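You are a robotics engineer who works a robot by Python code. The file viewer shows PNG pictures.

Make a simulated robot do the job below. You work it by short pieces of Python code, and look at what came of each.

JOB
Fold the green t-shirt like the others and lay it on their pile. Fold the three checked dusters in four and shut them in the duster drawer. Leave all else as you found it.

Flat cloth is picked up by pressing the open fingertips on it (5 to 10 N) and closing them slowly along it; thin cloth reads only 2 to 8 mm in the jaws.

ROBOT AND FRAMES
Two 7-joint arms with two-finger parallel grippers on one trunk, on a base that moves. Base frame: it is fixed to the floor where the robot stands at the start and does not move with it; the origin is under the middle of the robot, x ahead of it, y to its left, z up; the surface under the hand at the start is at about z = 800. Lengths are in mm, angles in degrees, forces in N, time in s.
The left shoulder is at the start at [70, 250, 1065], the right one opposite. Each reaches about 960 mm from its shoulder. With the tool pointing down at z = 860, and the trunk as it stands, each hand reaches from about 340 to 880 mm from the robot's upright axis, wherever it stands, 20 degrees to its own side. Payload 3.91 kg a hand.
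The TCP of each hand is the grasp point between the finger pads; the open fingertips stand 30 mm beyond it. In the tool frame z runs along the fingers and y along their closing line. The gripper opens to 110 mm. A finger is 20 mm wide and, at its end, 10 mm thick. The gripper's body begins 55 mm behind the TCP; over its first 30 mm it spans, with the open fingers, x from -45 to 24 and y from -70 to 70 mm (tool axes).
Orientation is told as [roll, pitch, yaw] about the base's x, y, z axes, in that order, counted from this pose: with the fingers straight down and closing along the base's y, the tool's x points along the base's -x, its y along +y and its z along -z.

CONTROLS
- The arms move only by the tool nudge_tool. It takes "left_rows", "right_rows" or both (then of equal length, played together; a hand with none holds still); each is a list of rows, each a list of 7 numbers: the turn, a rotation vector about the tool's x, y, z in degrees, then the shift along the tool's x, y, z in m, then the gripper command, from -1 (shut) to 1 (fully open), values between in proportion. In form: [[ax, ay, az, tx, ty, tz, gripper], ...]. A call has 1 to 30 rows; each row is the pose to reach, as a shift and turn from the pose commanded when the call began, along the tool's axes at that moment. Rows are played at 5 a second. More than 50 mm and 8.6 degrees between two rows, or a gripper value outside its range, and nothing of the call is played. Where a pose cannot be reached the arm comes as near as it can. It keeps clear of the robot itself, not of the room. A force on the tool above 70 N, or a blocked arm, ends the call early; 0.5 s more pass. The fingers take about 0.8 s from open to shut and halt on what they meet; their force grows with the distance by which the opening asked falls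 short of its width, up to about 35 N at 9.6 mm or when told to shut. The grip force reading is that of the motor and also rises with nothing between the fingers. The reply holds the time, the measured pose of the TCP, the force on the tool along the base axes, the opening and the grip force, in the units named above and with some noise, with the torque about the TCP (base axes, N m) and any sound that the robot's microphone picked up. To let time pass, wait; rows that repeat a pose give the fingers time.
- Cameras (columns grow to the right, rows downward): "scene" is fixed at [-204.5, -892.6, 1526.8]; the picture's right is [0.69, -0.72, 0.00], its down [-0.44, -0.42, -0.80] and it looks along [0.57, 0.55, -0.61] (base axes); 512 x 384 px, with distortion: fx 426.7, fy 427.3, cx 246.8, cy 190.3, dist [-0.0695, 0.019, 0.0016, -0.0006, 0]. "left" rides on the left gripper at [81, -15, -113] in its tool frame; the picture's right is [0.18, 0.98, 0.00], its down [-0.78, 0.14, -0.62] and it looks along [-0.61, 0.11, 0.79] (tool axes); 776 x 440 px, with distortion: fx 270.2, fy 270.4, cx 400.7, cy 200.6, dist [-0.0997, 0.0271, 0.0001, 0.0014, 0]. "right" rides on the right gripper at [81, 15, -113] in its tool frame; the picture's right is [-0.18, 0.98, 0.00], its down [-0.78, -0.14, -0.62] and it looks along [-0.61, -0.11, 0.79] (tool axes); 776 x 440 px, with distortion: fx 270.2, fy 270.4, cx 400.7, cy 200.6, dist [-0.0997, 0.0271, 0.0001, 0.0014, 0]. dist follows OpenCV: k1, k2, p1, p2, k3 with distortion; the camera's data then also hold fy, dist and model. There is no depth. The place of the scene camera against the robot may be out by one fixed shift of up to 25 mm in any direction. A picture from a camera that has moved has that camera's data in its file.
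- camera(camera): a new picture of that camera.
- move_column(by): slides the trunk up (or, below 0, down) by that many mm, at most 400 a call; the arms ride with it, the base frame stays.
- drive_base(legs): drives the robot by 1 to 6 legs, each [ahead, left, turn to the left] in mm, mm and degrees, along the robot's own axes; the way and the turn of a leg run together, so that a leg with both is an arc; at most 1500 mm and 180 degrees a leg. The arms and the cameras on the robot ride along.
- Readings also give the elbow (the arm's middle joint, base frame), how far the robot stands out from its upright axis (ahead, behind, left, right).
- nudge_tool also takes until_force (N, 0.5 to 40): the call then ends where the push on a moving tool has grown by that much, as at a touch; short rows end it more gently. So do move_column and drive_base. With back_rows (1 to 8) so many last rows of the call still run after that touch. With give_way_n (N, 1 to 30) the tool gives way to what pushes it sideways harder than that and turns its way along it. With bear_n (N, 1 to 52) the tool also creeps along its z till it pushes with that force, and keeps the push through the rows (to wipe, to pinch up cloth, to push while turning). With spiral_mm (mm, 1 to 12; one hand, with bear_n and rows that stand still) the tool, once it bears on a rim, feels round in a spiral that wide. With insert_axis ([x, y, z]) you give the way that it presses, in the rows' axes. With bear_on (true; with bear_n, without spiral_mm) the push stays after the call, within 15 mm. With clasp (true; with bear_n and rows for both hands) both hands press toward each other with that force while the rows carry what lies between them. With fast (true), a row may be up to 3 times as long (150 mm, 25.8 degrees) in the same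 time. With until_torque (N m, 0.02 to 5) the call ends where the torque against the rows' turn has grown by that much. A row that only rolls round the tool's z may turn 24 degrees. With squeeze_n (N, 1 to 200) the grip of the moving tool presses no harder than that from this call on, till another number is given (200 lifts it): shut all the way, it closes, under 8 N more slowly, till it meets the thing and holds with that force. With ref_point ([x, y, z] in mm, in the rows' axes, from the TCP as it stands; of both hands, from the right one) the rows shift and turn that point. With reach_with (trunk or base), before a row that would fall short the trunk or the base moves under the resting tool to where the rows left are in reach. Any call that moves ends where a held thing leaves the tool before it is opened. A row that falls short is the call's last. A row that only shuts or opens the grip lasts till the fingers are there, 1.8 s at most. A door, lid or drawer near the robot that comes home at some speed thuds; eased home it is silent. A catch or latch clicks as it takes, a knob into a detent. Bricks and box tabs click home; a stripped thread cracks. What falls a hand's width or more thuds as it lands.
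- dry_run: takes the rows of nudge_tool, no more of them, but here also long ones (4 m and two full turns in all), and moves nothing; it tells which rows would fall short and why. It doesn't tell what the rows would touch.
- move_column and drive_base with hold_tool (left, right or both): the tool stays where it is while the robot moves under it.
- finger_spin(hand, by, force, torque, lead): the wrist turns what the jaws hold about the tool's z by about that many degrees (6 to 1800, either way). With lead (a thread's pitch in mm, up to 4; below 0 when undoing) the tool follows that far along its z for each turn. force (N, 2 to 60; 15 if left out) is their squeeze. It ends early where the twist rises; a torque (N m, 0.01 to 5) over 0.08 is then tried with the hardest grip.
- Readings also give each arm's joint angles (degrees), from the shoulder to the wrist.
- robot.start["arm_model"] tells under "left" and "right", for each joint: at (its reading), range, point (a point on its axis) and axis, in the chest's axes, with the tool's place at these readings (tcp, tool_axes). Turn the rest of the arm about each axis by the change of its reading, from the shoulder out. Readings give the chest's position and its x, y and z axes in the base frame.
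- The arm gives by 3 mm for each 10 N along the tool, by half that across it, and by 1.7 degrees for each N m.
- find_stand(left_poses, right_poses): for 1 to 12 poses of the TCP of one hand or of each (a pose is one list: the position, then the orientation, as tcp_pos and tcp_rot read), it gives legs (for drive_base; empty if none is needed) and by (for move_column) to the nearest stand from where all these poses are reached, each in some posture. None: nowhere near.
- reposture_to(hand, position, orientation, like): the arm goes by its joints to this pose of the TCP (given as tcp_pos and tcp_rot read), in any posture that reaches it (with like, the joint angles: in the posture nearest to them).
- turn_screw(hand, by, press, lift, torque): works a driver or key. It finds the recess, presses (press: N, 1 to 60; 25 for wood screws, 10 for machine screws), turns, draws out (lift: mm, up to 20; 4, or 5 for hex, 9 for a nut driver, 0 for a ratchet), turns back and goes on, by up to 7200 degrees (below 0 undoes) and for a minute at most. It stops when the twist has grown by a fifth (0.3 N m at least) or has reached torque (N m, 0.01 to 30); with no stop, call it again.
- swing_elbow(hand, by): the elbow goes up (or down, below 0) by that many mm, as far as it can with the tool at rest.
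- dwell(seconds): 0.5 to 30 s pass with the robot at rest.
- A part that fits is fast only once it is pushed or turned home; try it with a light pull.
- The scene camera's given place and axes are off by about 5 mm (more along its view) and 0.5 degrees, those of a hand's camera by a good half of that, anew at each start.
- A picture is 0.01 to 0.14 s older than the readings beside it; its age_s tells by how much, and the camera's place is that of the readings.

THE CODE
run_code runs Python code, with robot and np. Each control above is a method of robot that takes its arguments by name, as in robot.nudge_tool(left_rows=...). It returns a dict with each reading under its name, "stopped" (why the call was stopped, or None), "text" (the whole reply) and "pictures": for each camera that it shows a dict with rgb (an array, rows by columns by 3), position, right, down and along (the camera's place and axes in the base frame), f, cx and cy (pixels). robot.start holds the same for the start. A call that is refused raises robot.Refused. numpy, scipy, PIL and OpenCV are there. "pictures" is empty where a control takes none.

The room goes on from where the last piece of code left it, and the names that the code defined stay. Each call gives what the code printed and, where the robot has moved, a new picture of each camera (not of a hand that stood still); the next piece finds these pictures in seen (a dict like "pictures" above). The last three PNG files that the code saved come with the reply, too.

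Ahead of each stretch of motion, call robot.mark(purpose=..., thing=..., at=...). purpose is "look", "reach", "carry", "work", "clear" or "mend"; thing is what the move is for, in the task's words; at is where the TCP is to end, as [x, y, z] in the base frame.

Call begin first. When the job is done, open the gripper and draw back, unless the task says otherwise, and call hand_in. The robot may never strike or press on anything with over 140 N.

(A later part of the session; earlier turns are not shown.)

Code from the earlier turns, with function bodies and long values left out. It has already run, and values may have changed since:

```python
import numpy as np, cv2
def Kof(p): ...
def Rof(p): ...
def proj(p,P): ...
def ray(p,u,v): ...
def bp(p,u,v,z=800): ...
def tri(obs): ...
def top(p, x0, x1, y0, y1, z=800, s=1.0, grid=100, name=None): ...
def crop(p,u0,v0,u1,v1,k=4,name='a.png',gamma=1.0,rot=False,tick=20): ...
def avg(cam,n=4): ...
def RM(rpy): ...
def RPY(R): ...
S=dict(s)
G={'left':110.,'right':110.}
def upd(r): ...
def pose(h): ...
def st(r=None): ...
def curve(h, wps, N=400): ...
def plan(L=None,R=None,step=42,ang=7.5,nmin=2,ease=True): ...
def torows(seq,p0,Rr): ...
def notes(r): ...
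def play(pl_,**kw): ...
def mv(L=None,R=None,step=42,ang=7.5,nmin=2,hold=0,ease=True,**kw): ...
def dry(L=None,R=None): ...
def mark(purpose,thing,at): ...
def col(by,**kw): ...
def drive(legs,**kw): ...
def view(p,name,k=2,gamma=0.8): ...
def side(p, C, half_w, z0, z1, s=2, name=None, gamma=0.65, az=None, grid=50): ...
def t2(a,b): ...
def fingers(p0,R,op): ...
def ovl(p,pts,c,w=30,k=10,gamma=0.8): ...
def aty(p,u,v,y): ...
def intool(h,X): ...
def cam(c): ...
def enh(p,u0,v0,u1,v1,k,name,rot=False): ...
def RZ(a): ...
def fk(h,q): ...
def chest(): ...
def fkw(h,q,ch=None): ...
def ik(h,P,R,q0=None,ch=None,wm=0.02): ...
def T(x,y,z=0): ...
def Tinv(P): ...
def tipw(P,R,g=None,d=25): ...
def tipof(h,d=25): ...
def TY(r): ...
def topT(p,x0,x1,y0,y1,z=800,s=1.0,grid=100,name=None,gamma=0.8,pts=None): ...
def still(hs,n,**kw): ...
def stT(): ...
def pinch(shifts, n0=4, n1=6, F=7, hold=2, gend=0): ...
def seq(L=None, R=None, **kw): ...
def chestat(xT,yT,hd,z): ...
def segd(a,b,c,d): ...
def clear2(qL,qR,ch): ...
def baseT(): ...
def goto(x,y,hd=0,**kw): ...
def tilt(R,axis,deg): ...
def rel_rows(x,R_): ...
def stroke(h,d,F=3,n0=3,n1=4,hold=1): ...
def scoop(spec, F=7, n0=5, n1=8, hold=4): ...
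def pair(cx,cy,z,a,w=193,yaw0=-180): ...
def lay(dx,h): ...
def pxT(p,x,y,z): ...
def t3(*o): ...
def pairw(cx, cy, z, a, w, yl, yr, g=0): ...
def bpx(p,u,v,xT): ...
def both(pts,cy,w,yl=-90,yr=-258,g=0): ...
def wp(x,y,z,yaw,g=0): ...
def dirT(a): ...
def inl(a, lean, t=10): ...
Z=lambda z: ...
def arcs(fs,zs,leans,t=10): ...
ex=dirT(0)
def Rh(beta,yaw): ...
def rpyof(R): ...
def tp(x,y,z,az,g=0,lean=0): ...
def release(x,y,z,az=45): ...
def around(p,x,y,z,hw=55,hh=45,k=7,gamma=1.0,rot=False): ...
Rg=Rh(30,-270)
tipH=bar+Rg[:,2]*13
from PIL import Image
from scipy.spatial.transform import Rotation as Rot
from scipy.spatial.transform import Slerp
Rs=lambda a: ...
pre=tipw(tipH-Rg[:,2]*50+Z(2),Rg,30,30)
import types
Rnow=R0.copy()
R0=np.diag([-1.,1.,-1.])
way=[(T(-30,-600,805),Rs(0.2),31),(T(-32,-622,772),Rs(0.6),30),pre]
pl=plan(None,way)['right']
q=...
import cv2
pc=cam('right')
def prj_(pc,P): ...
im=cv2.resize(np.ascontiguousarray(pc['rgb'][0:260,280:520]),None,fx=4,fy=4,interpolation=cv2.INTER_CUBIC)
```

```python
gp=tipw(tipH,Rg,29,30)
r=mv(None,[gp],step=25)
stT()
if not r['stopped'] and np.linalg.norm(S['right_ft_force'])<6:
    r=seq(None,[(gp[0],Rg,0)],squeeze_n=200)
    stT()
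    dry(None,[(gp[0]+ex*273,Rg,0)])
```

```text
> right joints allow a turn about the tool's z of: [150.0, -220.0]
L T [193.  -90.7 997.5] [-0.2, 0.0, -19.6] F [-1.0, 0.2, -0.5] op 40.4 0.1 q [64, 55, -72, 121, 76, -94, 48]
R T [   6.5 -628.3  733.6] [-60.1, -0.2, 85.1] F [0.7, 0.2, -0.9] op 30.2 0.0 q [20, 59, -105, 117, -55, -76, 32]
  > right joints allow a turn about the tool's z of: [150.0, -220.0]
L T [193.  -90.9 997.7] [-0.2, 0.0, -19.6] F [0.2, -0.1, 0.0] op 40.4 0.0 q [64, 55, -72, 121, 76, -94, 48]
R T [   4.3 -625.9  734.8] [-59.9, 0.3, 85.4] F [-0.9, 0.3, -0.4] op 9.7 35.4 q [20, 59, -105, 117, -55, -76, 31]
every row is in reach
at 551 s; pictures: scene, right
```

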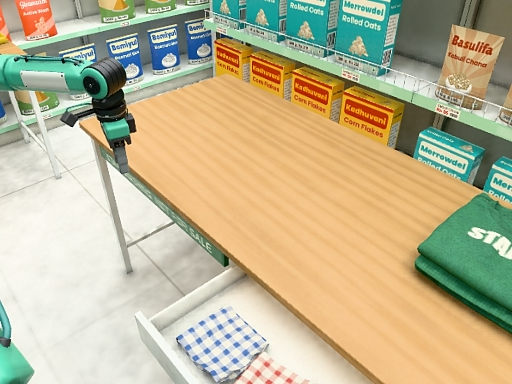

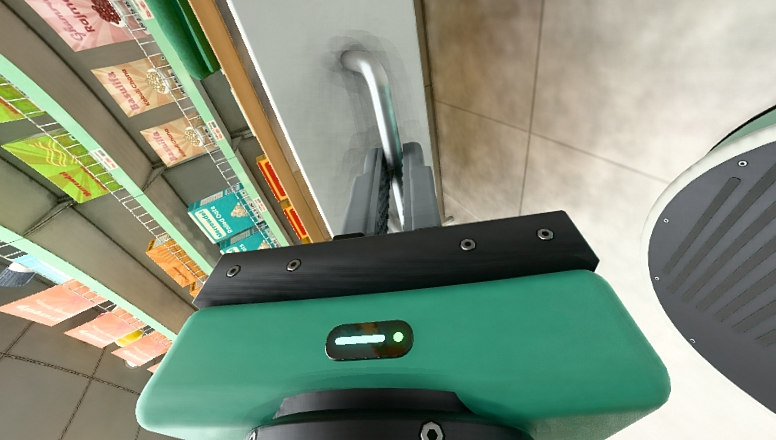

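```python
Pa,Ra=pose('right')
mark('work','duster drawer',Pa+ex*273)
r=mv(None,[(Pa+ex*252,Ra,0)],step=24,give_way_n=8)
stT(); print(r['stopped'])
if not r['stopped'] and np.linalg.norm(S['right_ft_force'])<10:
    Pb,Rb=pose('right')
    r=seq(None,[(Pb+ex*d,Rb,0) for d in (5,10,15,19,23,26,29,32)],until_force=10)
    stT(); print(r['text'])
```

```text
> right joints allow a turn about the tool's z of: [290.0, -220.0]
L T [193.2 -91.1 997.5] [-0.2, 0.1, -19.6] F [-0.4, 0.4, -1.0] op 40.4 0.0 q [64, 55, -72, 121, 76, -94, 48]
R T [ 257.  -625.6  732.9] [-59.5, 0.3, 85.5] F [-2.8, -3.1, -2.0] op 9.7 35.2 q [36, 51, -91, 99, -31, -52, 20]
None
  > right joints allow a turn about the tool's z of: [290.0, -220.0]
  > heard: thud
  > stopped in row 7 (right hand): the force on the tool changed by as much as was asked; the commanded pose now lies on the row's line, as far along as the tool got
STOPPED stopped in row 7 (right hand): the force on the tool changed by as much as was asked; the commanded pose now lies on the row's line, as far along as the tool got
  off right 12.6
L T [192.8 -91.1 997.7] [-0.2, 0.0, -19.6] F [-1.2, -0.3, -1.0] op 40.4 0.1 q [64, 55, -72, 121, 76, -94, 48]
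R T [ 276.5 -626.   734.1] [-59.5, 0.3, 85.4] F [-4.0, -3.0, 0.3] op 9.7 35.2 q [37, 50, -90, 96, -30, -50, 19]
t: 555.2
left_tcp_pos: [184.5, -106.9, 997.7]
left_tcp_rot: [-0.2, 0.0, -19.6]
left_ft_force: [-1.2, -0.3, -1.0]
left_torque: [-0.03, 0.0, 0.03]
left_opening: 40.4
left_finger_force: 0.1
left_joint angles: [64.3, 55.3, -71.5, 121.1, 76.3, -94.5, 48.2]
left_elbow: [24.3, 227.0, 1161.0]
right_tcp_pos: [223.2, -646.9, 734.1]
right_tcp_rot: [-59.5, 0.3, 85.4]
right_ft_force: [-4.0, -3.0, 0.3]
right_torque: [-0.01, 0.22, -0.02]
right_opening: 9.7
right_finger_force: 35.2
right_joint angles: [37.4, 49.8, -90.0, 96.3, -29.5, -50.3, 19.4]
right_elbow: [-126.6, -874.3, 1047.5]
right joints allow a turn about the tool's z of: [290.0, -220.0]
trunk travel left (down, up): [-698.0, 242.0]
robot x, y, heading: [-316.4, -308.6, -4.9]
stands out: [599.0, 290.0, 644.0, 617.0]
chest position: [-312.3, -312.8, 1263.1]
chest axes: [[0.9964, -0.085, -0.003], [0.085, 0.9964, 0.0006], [0.0029, -0.0009, 1.0]]
heard: thud
stopped in row 7 (right hand): the force on the tool changed by as much as was asked; the commanded pose now lies on the row's line, as far along as the tool got
at 555 s; pictures: scene, right
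```

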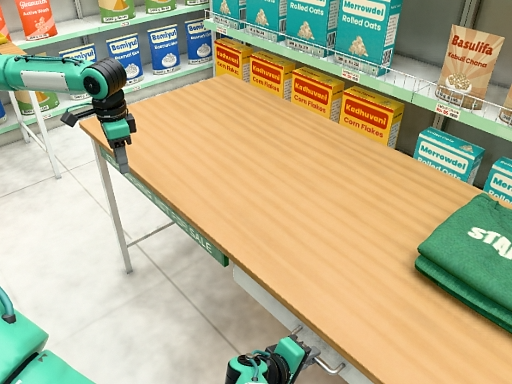

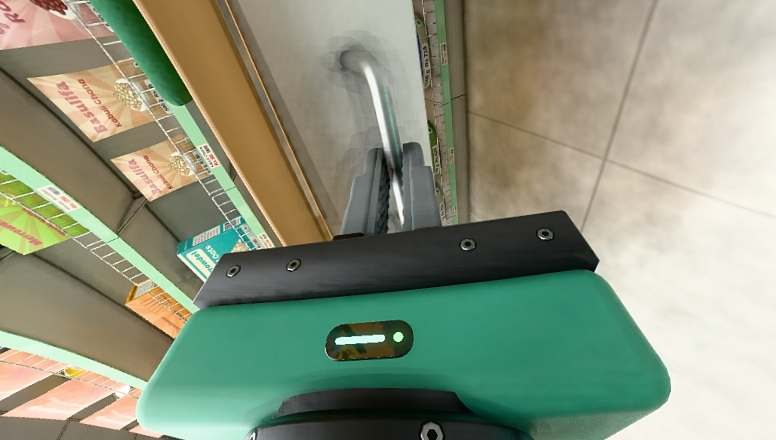

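```python
Pc,Rc=pose('right')
Pend=Pc-Rc[:,2]*170+Z(20)
mark('clear','duster drawer',Pend)
r=seq(None,[(Pc,Rc,30)])
print(S['right_opening'],S['right_ft_force'])
r=mv(None,[(Pc-Rc[:,2]*40,Rc,30),(Pend,Rc,80)],step=38)
stT()
```

```text
> right joints allow a turn about the tool's z of: [290.0, -220.0]
29.5 [-0.5, 0.1, -0.2]
  > right joints allow a turn about the tool's z of: [280.0, -210.0]
L T [193.  -90.7 997.6] [-0.2, 0.0, -19.6] F [-0.5, -0.3, 0.1] op 40.4 0.0 q [64, 55, -72, 121, 76, -94, 48]
R T [ 131.6 -625.8  842.7] [-59.1, 0.5, 85.4] F [0.2, -0.4, 1.1] op 80.1 0.1 q [32, 66, -92, 128, -32, -67, 15]
at 559 s; pictures: scene, right
```

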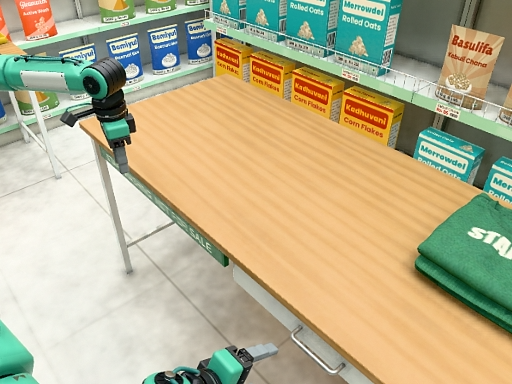

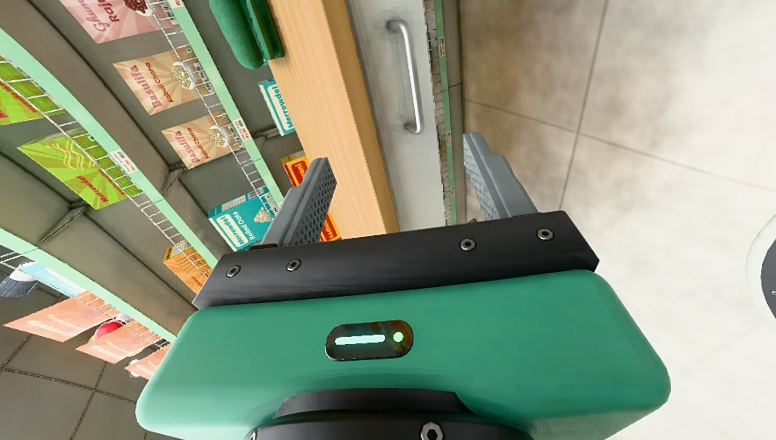

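```python
a=robot.start['pictures']['scene']['rgb']; b=cam('scene')['rgb']
Image.fromarray(np.hstack([a,b])).resize((1536,576),Image.LANCZOS).save('cmp.png')
ca=cv2.resize(np.ascontiguousarray(a[240:384,200:400]),None,fx=4,fy=4,interpolation=cv2.INTER_CUBIC); cb=cv2.resize(np.ascontiguousarray(b[240:384,200:400]),None,fx=4,fy=4,interpolation=cv2.INTER_CUBIC)
Image.fromarray(np.hstack([ca,cb])).save('cmp2.png')
Image.fromarray(cam('left')['rgb']).save('l.png')
```

```text
at 559 s; pictures: cmp.png, cmp2.png, l.png
```

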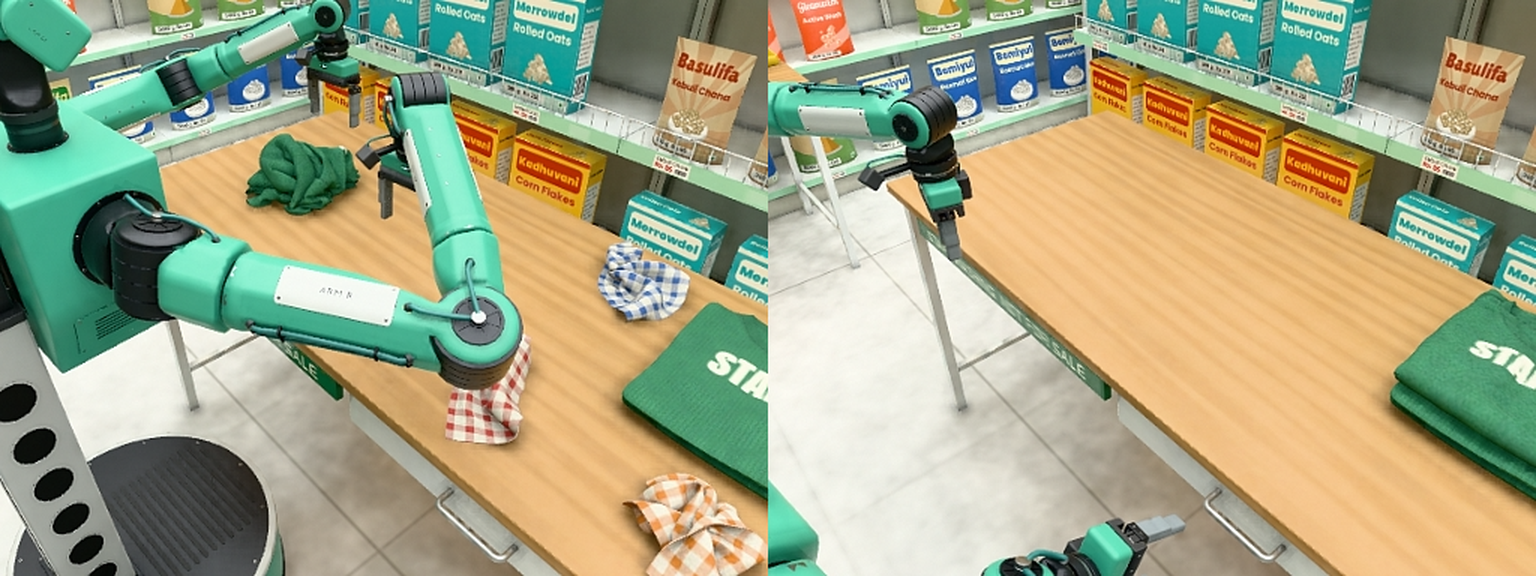

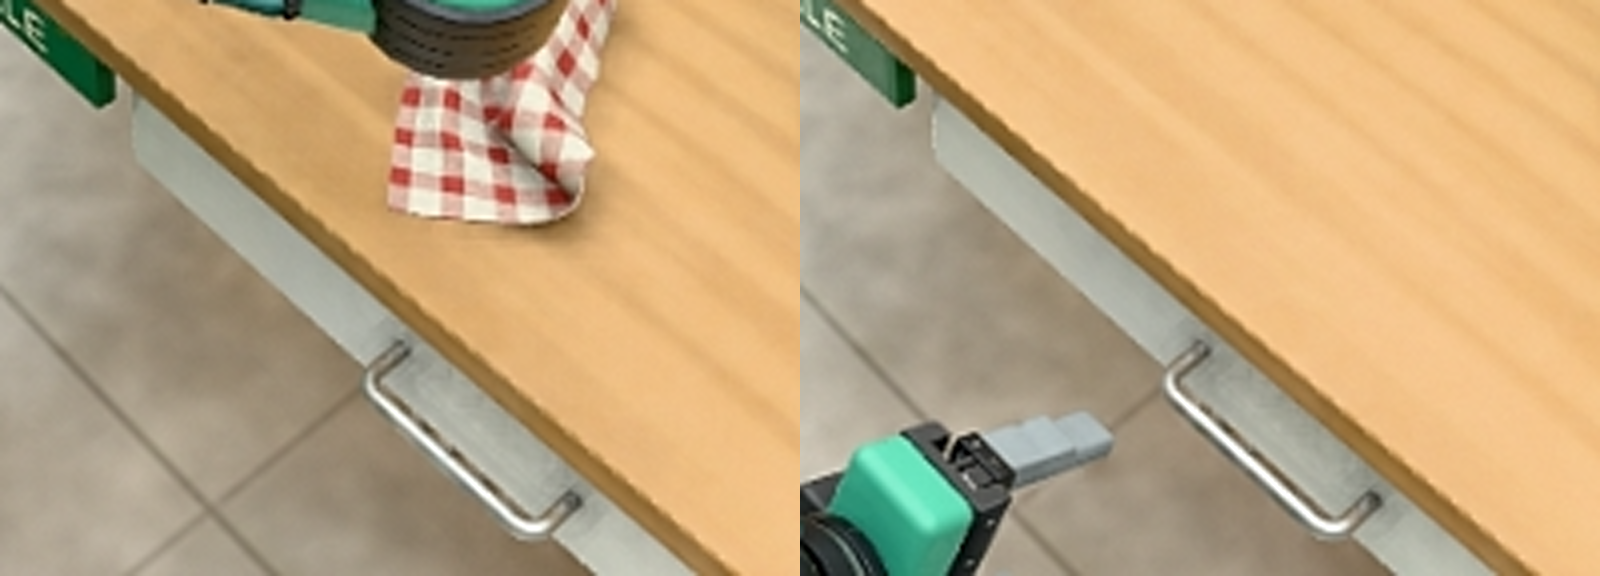

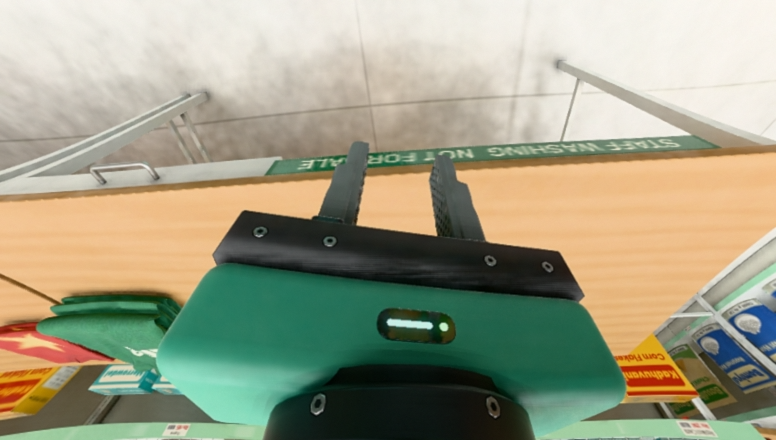

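Request:
hand_in()

```text
Handed in.
```

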